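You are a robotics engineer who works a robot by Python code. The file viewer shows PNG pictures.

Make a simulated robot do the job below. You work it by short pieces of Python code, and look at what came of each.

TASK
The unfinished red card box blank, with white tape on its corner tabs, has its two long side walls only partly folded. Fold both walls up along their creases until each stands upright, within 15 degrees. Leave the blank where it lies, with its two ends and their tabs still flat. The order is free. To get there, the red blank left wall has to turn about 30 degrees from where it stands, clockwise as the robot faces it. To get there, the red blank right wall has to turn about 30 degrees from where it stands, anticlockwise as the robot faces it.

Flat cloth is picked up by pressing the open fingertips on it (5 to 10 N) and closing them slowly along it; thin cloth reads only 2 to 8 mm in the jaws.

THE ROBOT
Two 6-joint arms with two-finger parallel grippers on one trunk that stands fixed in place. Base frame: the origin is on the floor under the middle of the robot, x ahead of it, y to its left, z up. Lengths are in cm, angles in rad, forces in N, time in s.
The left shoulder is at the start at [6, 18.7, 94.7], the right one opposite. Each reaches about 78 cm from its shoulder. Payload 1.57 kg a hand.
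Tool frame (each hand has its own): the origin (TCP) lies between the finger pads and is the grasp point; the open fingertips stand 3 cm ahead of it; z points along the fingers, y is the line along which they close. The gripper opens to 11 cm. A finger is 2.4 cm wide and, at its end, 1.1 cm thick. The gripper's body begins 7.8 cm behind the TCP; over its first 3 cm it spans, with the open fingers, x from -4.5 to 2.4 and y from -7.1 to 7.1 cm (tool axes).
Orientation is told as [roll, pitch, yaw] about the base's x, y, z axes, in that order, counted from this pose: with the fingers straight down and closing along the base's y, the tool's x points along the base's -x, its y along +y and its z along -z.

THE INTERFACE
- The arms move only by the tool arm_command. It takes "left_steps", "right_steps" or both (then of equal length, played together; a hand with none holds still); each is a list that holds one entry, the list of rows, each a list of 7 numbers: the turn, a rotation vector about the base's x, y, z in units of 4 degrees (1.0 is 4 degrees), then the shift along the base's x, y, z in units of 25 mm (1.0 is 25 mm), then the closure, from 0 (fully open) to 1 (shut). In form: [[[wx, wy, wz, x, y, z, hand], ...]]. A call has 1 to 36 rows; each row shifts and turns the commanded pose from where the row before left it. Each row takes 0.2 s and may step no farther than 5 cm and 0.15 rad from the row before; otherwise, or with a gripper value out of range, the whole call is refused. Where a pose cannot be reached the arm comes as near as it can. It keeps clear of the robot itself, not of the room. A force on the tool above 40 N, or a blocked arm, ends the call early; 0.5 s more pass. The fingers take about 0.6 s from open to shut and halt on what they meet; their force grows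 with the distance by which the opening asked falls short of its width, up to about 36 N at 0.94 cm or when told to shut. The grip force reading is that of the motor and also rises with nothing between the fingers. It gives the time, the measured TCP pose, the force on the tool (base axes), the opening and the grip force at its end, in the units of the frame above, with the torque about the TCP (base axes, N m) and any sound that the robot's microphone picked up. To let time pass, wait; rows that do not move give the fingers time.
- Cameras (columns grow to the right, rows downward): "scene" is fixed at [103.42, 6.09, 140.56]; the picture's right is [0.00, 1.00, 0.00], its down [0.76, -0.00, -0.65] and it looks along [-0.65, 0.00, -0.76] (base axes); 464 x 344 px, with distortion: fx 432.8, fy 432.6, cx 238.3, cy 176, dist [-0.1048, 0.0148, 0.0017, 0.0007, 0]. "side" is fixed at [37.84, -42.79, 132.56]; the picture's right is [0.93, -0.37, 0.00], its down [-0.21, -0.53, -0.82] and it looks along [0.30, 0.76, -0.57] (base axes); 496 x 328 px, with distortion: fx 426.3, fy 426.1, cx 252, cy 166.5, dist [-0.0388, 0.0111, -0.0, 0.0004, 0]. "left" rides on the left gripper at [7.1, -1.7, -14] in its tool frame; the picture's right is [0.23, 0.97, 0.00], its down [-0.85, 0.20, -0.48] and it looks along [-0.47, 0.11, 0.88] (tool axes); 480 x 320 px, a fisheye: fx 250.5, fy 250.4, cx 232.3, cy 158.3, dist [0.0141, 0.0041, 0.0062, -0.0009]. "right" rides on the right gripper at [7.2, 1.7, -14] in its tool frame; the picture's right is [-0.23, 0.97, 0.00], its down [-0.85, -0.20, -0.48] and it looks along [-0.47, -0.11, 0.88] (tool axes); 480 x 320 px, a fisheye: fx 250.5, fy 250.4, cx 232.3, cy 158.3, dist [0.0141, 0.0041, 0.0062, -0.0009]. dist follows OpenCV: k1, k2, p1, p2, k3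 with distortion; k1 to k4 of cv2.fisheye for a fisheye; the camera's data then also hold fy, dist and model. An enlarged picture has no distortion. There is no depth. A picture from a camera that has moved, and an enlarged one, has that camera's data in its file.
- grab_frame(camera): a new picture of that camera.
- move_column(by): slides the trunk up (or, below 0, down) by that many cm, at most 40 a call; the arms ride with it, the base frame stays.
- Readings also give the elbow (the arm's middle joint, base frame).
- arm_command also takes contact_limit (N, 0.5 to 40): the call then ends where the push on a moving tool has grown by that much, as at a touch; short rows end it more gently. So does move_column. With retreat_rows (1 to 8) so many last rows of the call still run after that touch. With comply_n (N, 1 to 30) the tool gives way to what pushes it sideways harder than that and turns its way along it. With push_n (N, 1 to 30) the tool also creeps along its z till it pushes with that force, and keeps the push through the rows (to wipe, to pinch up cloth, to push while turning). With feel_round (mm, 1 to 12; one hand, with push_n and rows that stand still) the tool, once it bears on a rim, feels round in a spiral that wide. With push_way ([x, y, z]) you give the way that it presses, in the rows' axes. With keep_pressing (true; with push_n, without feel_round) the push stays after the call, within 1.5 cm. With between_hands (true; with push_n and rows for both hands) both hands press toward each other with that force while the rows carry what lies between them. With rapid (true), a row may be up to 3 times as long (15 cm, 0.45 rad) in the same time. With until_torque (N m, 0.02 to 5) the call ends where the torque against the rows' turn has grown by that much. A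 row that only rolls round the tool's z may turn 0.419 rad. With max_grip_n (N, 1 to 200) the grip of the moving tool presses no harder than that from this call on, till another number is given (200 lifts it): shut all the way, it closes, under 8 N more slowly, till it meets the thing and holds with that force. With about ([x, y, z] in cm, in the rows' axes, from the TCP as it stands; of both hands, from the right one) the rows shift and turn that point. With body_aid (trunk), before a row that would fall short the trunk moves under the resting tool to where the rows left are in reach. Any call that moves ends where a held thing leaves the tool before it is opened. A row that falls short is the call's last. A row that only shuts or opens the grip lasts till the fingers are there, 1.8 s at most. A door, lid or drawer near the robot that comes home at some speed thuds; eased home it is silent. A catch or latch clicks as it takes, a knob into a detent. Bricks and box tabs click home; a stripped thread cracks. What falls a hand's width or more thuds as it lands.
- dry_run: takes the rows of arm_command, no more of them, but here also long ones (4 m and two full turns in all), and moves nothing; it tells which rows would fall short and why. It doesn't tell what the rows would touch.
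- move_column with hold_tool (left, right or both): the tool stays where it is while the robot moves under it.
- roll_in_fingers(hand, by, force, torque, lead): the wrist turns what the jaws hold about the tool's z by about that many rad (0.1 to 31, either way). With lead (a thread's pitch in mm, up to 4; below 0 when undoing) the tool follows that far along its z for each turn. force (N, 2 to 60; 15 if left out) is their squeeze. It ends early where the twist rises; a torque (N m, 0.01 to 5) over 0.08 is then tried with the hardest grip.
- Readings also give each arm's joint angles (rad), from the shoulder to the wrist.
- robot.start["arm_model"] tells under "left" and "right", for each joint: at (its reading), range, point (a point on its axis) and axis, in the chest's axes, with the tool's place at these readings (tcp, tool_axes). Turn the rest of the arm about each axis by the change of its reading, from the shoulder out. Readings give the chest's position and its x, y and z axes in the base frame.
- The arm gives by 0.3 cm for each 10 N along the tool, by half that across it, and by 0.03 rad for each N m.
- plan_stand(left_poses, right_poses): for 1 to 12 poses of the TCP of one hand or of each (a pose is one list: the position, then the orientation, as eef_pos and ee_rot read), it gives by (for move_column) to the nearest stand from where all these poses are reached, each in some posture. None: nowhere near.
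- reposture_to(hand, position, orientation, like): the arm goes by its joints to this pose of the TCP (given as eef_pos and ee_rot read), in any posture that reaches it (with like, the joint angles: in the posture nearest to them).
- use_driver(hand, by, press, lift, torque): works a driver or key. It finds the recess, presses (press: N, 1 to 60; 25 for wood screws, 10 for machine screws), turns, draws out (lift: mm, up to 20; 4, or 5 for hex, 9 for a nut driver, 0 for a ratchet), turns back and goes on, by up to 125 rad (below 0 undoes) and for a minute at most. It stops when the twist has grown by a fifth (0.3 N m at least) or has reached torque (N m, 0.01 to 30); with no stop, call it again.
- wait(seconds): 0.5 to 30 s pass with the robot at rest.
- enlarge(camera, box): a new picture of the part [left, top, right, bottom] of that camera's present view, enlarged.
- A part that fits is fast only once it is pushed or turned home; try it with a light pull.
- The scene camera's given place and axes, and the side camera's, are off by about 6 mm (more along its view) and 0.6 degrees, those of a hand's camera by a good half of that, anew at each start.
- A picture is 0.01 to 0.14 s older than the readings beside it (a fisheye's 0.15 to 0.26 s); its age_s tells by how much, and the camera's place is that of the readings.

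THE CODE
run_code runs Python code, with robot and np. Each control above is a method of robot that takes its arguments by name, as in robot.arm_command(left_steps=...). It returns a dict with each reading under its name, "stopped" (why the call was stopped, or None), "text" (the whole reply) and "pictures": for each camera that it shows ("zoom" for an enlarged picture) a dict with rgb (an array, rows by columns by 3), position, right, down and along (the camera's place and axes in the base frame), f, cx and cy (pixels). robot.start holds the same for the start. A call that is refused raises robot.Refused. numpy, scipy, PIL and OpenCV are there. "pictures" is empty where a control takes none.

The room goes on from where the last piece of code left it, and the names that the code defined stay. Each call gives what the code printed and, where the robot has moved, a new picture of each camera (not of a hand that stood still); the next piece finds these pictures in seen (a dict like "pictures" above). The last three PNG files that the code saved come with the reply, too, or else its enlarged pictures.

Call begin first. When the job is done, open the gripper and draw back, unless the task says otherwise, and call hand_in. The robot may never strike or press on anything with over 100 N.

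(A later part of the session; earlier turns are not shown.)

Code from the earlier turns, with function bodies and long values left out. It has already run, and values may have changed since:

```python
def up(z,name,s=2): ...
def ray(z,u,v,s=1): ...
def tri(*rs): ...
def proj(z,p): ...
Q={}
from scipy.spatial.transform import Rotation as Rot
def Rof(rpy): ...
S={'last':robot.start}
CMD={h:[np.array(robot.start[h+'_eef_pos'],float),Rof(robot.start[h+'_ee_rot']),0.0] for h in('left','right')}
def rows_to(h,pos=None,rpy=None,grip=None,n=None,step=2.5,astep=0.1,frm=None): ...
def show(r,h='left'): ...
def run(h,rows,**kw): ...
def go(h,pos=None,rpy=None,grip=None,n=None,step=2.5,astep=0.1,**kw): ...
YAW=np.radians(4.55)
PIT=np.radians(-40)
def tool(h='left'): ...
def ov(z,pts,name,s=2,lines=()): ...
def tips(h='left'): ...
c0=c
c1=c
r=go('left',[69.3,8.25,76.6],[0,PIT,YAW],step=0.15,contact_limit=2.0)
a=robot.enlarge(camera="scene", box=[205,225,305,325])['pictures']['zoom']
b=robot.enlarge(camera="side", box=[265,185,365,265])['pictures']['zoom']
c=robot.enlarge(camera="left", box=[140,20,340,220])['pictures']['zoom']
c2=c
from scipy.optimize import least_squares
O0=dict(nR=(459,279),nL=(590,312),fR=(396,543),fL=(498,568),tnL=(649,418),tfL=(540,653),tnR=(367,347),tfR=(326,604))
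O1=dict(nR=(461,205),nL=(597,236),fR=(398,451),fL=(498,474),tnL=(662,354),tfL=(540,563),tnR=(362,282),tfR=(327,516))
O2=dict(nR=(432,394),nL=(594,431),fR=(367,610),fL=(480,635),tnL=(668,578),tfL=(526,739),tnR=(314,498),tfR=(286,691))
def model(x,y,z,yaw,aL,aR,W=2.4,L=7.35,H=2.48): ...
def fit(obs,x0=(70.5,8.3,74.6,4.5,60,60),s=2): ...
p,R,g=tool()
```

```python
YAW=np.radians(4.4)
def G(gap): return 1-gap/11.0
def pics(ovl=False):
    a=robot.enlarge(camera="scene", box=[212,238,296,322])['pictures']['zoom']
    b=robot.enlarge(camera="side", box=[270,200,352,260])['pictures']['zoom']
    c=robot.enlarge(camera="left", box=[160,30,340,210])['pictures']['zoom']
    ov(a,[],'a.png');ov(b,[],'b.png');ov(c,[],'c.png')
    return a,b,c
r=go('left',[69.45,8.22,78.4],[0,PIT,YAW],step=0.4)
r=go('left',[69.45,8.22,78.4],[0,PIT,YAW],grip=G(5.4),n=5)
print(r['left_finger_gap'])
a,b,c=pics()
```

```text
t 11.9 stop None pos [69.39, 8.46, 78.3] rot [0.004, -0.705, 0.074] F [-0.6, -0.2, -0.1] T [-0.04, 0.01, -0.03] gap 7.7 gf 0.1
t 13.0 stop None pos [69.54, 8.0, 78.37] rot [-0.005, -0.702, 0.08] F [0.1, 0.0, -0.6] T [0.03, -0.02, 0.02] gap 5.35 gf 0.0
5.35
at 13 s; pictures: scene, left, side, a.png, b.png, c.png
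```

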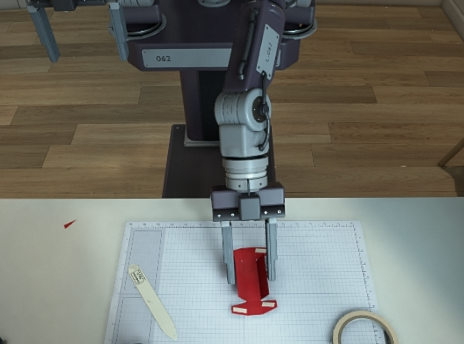

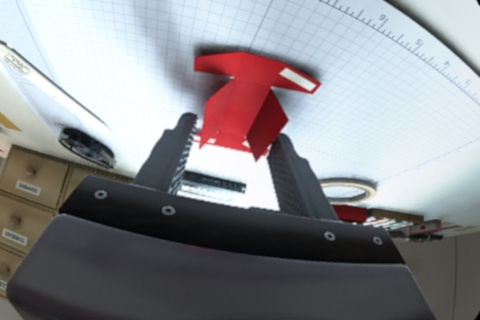

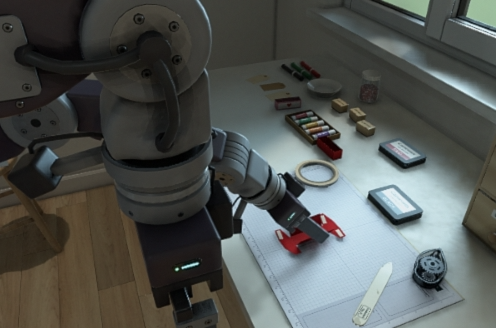

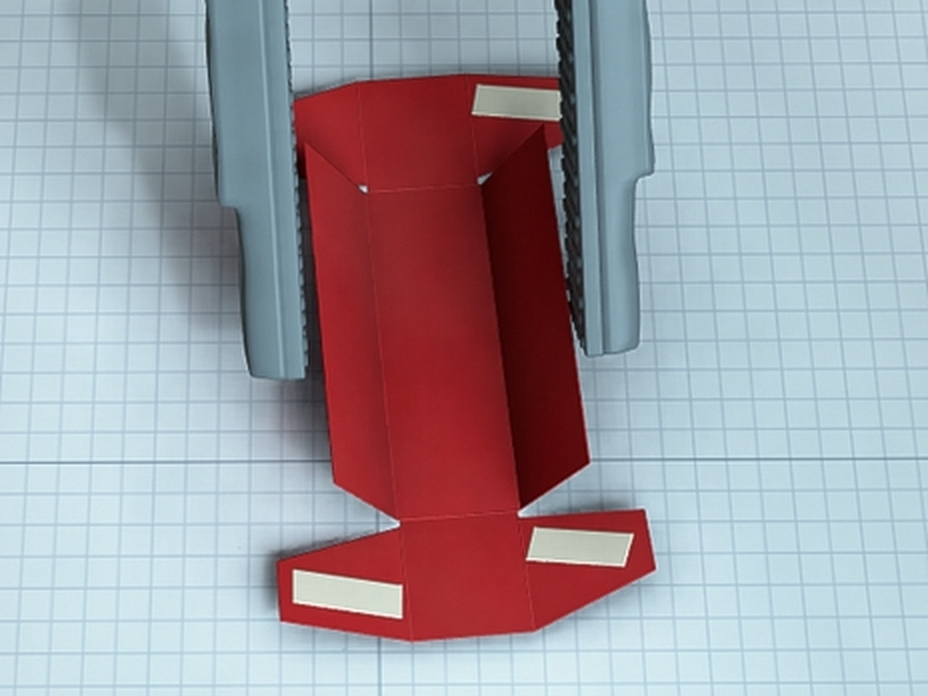

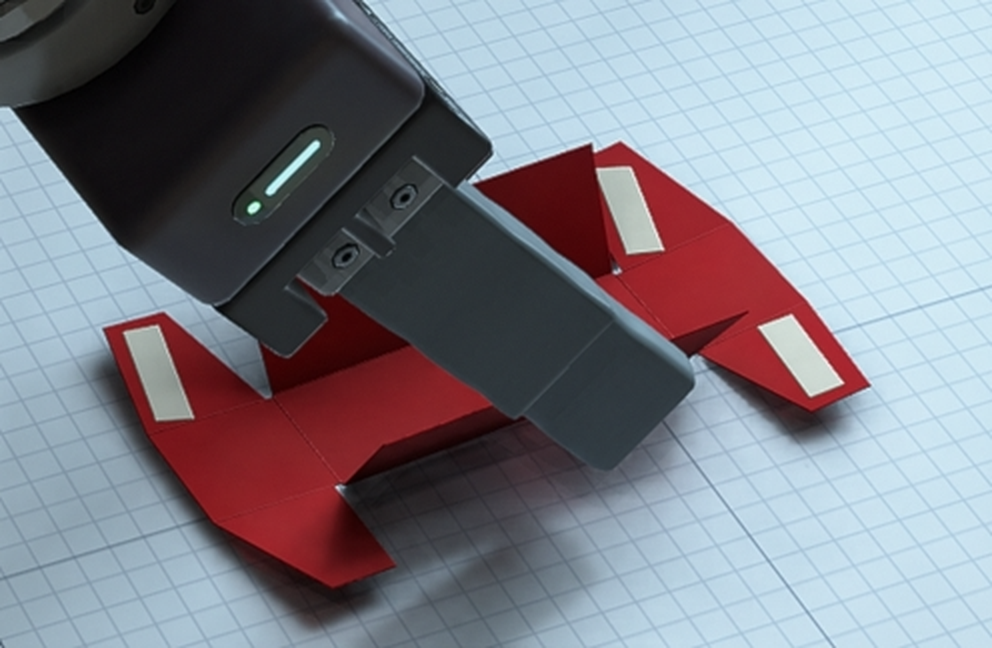

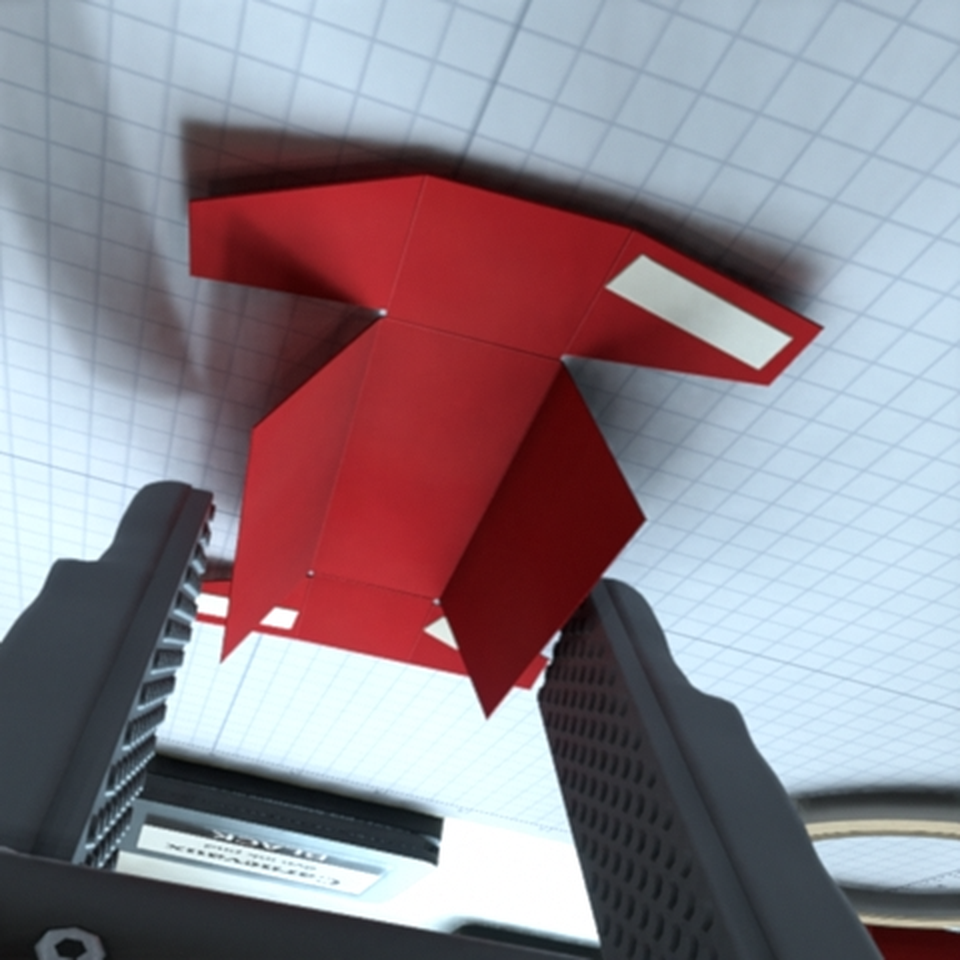

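```python
def rel(d=(0,0,0),gap=None,rv=(0,0,0)):
    g=CMD['left'][2] if gap is None else G(gap)
    return [float(x) for x in list(np.array(rv)/4)+list(np.array(d)/2.5)+[g]]
r=run('left',[rel((0,0.08,0)),rel((0,0.08,0)),rel()])
rows=[];zp=2.48*np.sin(np.radians(59))
for gap in [5.0,4.65,4.3,3.95,3.6,3.25,2.9,2.55]:
    hgt=np.sqrt(2.48**2-min(1.28,(gap-2.45)/2)**2)
    rows+= [rel((0,0,(hgt-zp)*0.8),gap),rel(gap=gap)];zp=hgt
rows+=[rel(gap=2.55)]
r=run('left',rows)
a,b,c=pics()
```

```text
t 13.7 stop None pos [69.4, 8.23, 78.44] rot [-0.003, -0.699, 0.081] F [-0.6, -0.3, 0.6] T [0.0, -0.04, 0.01] gap 5.35 gf 0.1
t 17.3 stop None pos [69.5, 8.23, 78.73] rot [0.001, -0.691, 0.078] F [-0.4, 1.3, 0.1] T [0.0, 0.0, -0.02] gap 2.58 gf 0.1
at 17 s; pictures: scene, left, side, a.png, b.png, c.png
```

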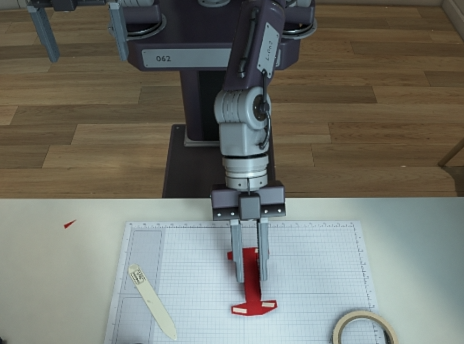

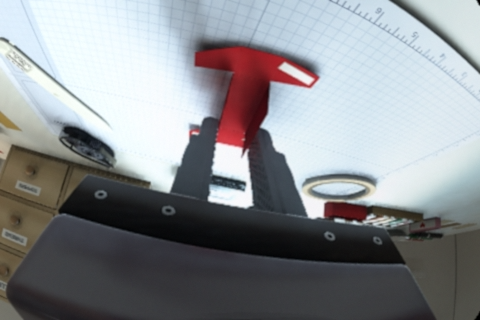

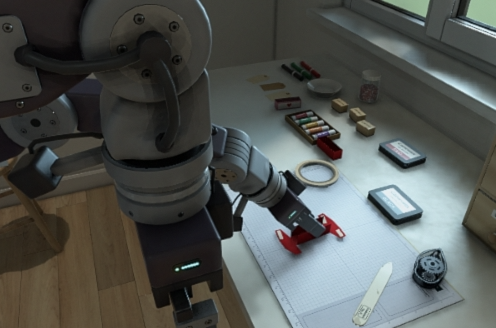

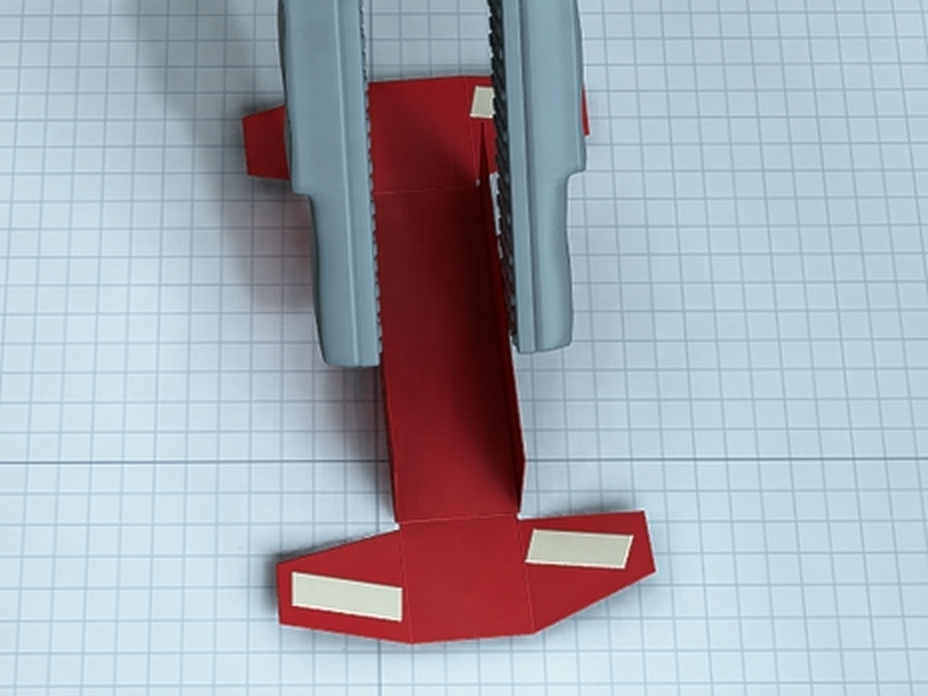

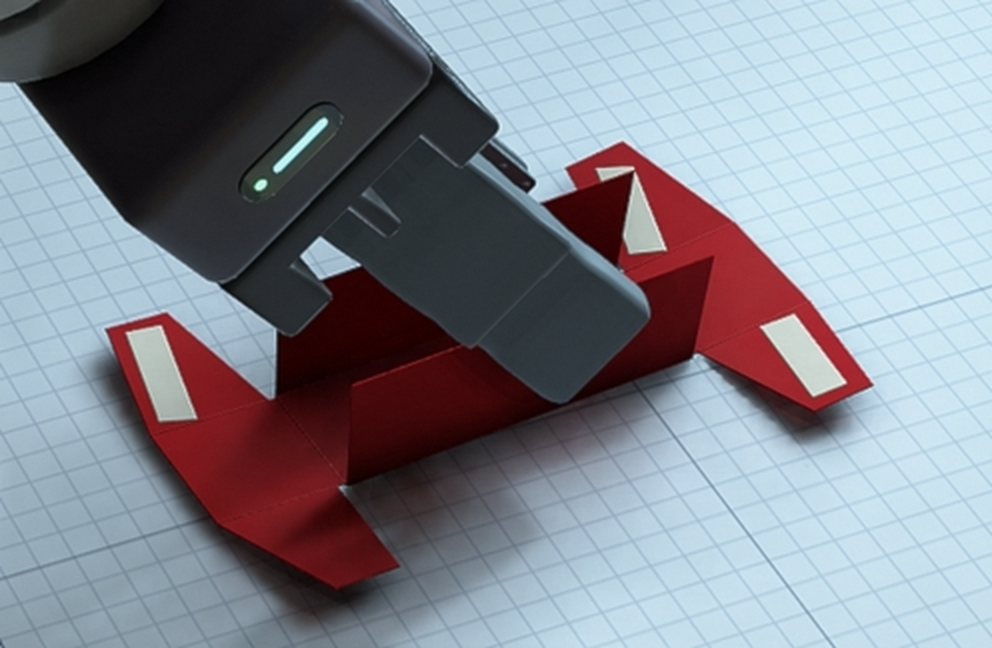

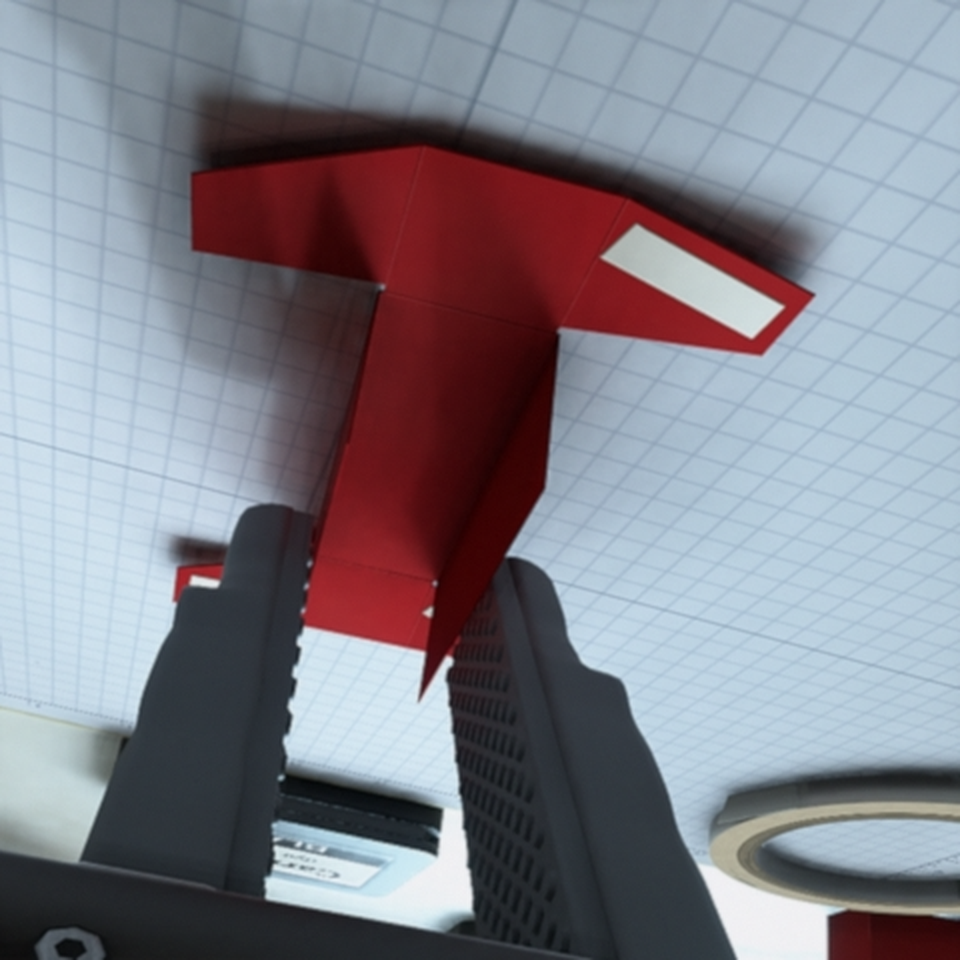

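```python
rows=[]
for gap in [2.9,3.25,3.6,3.95,4.3,4.65,5.0,5.4]:
    rows+= [rel((0,0,-0.02),gap)]
rows+=[rel(gap=5.4)]*2
r=run('left',rows)
r=robot.wait(seconds=2);S['last']=r
a,b,c=pics()
```

```text
t 19.5 stop None pos [69.51, 8.15, 78.61] rot [-0.009, -0.691, 0.08] F [1.2, -0.7, -0.2] T [0.01, 0.0, -0.01] gap 5.38 gf 0.1
at 22 s; pictures: scene, left, side, a.png, b.png, c.png
```

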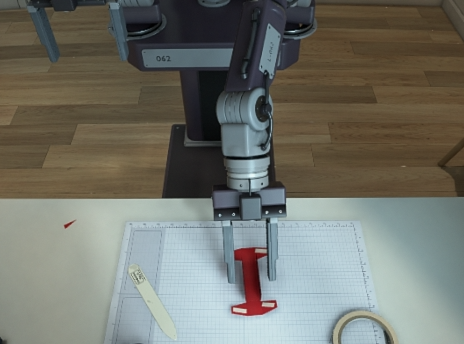

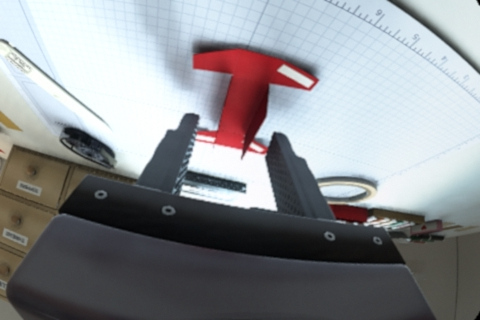

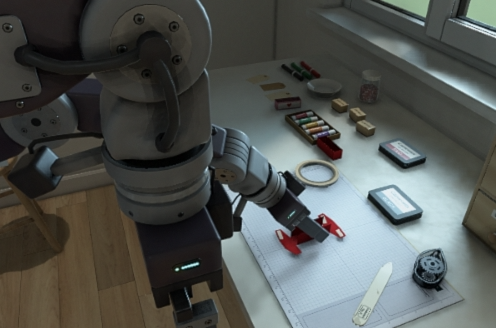

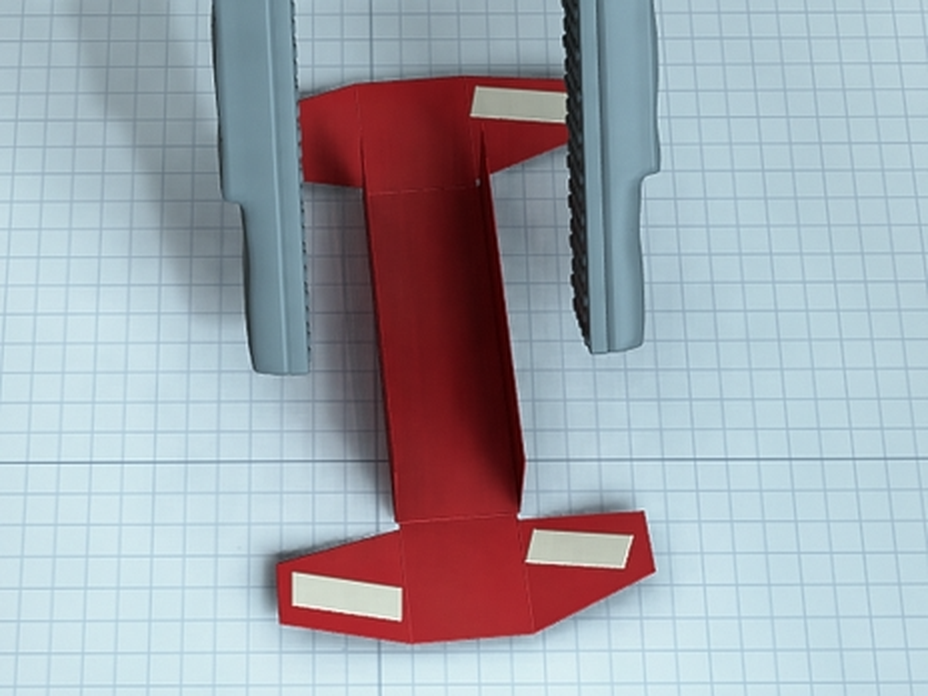

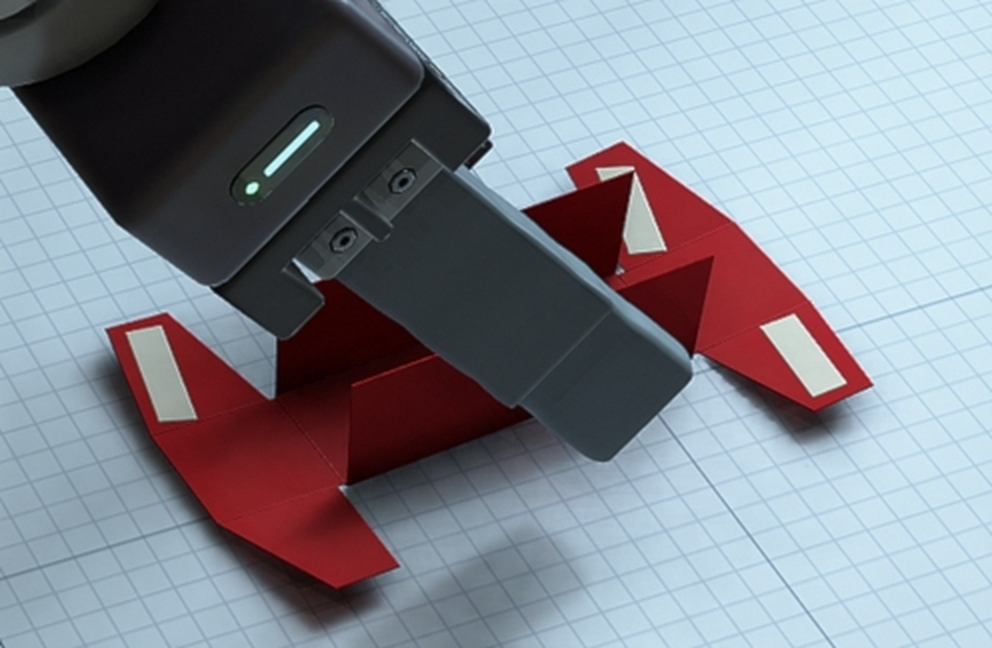

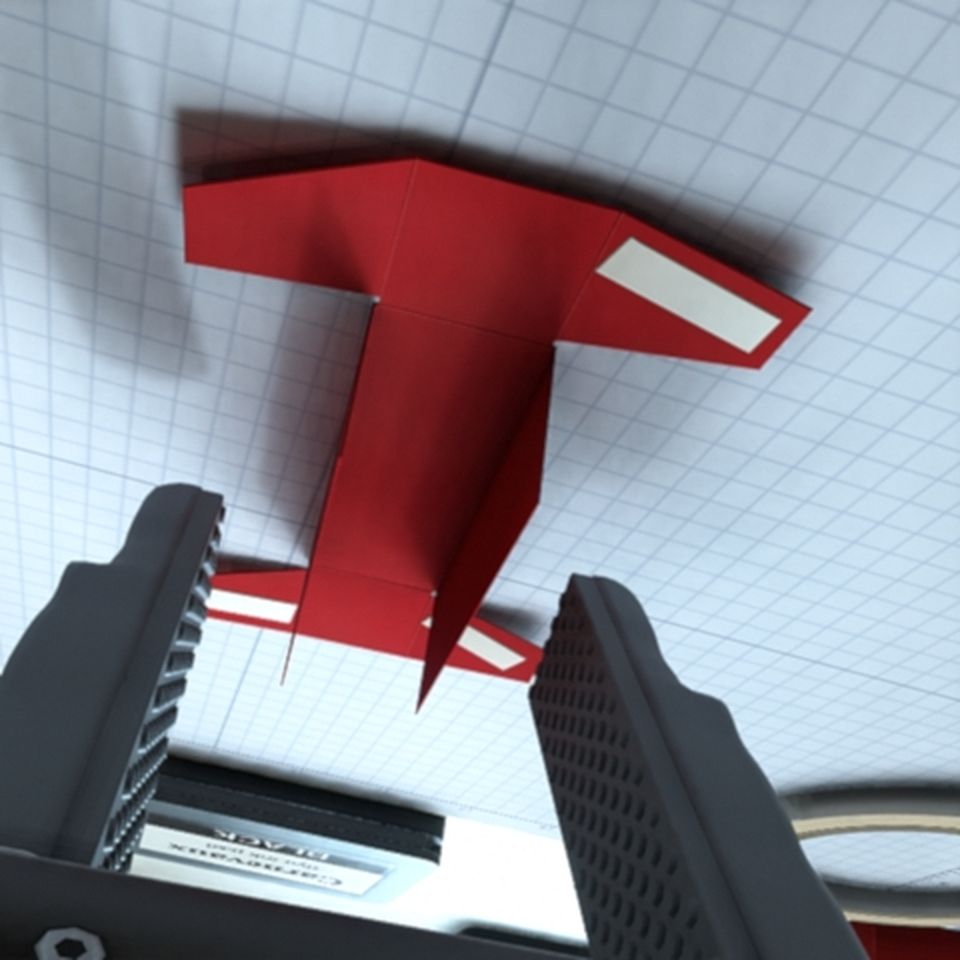

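```python
fit([(c,dict(nR=(377,303),nL=(555,344),fR=(308,566),fL=(434,594),tnL=(541,501),tfL=(417,714),tnR=(339,457),tfR=(283,685)))],x0=(70.5,8.3,74.6,4.5,90,90))
r=run('left',[rel((0,0,0.8),6.0),rel((0,0,1.2),7.0),rel((0,0,1.5),8.0),rel((0,0,1.5),9.5),rel((0,0,1.5),11.0)])
r=go('left',[56,14,96],grip=0.0,step=2.0)
r=robot.wait(seconds=15);S['last']=r
a=robot.enlarge(camera="scene", box=[218,242,292,320])['pictures']['zoom']
b=robot.enlarge(camera="side", box=[270,203,352,260])['pictures']['zoom']
ov(a,[],'a.png');ov(b,[],'b.png')
```

```text
[70.61  8.49 74.47  4.52 89.26 88.39] rms 2.04
t 22.9 stop None pos [69.5, 8.24, 85.12] rot [-0.009, -0.696, 0.077] F [0.1, 0.1, 0.5] T [0.01, -0.01, -0.05] gap 11.02 gf 0.1
t 25.4 stop None pos [55.92, 14.08, 95.93] rot [-0.009, -0.696, 0.077] F [0.0, -0.9, -0.4] T [-0.01, -0.02, -0.01] gap 11.02 gf 0.0
at 40 s; pictures: scene, left, side, a.png, b.png
```

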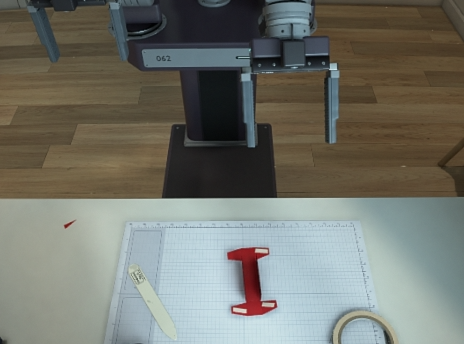

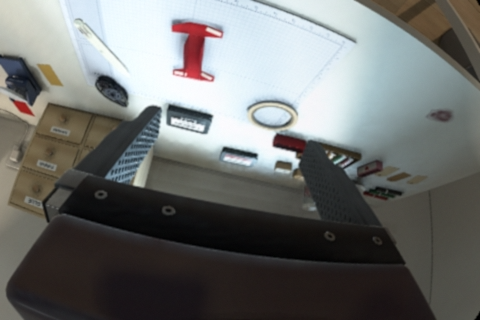

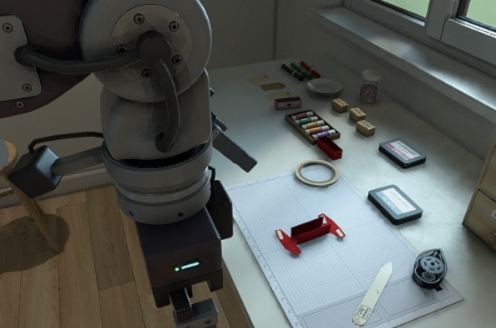

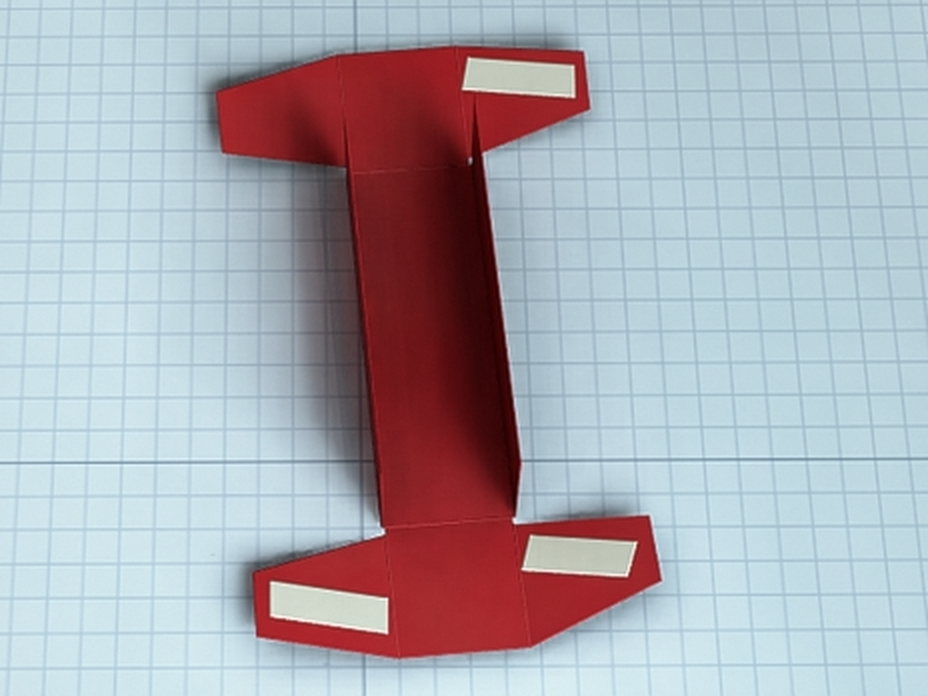

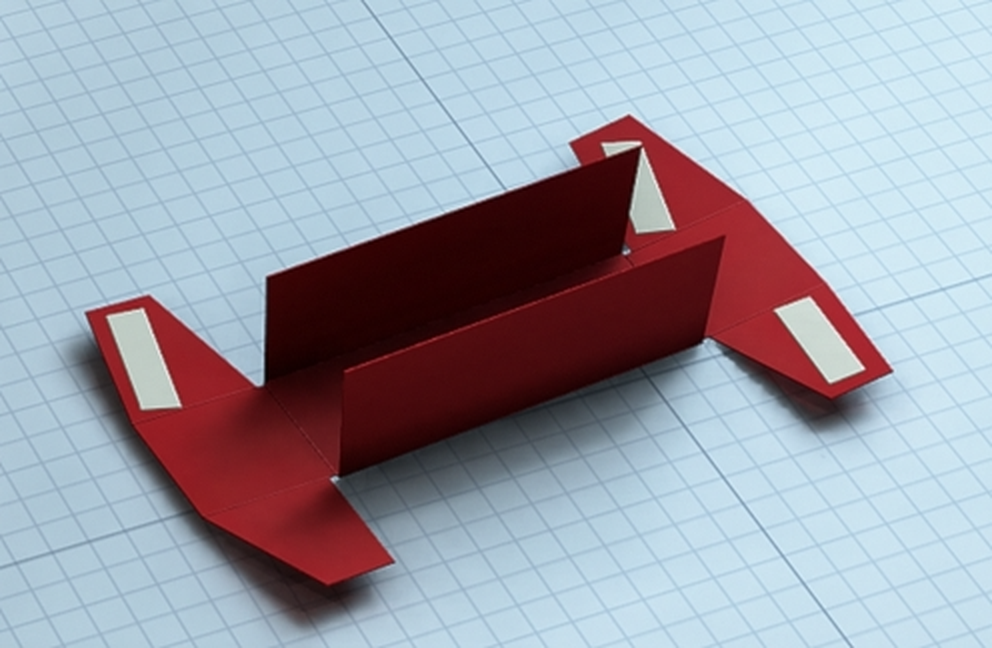

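```python
v=fit([(a,dict(nL=(471,165),nR=(350,174),fL=(513,517),fR=(384,527),tnL=(475,97),tfL=(521,463))),
       (b,dict(nL=(265,387),nR=(339,476),fL=(622,252),fR=(704,342),tnL=(267,277),tfL=(641,146),tnR=(344,370),tfR=(724,236)))],x0=(70.2,8.3,75.1,4.5,90,90))
print('centre at start',np.mean([Q[k] for k in('nL','nR','fL','fR')],0).round(2))
for k,(p1,p2) in {'e_nL':((456,46),(133,424)),'e_fL':((529,647),(745,201)),'tab_nL1':((583,51),(86,313)),'tab_nR1':((217,92),(329,586)),'tab_fL1':((661,580),(630,116)),'tab_fR1':((256,636),(892,372))}.items():
    print(k,(tri(ray(a,*p1,2),ray(b,*p2,2))[0]-Q[k]).round(2))
```

```text
[70.26  8.29 75.1   4.49 89.95 88.81] rms 2.11
centre at start [70.21  8.31 75.12]
e_nL [ 0.03 -0.03 -0.01]
e_fL [ 0.04 -0.02  0.01]
tab_nL1 [ 0.04 -0.04 -0.  ]
tab_nR1 [ 0.04 -0.04 -0.01]
tab_fL1 [ 0.04 -0.01 -0.01]
tab_fR1 [ 0.05 -0.02 -0.01]
at 40 s; pictures: none, as the robot has not moved
```

Request:
hand_in()

```text
Handed in.
```

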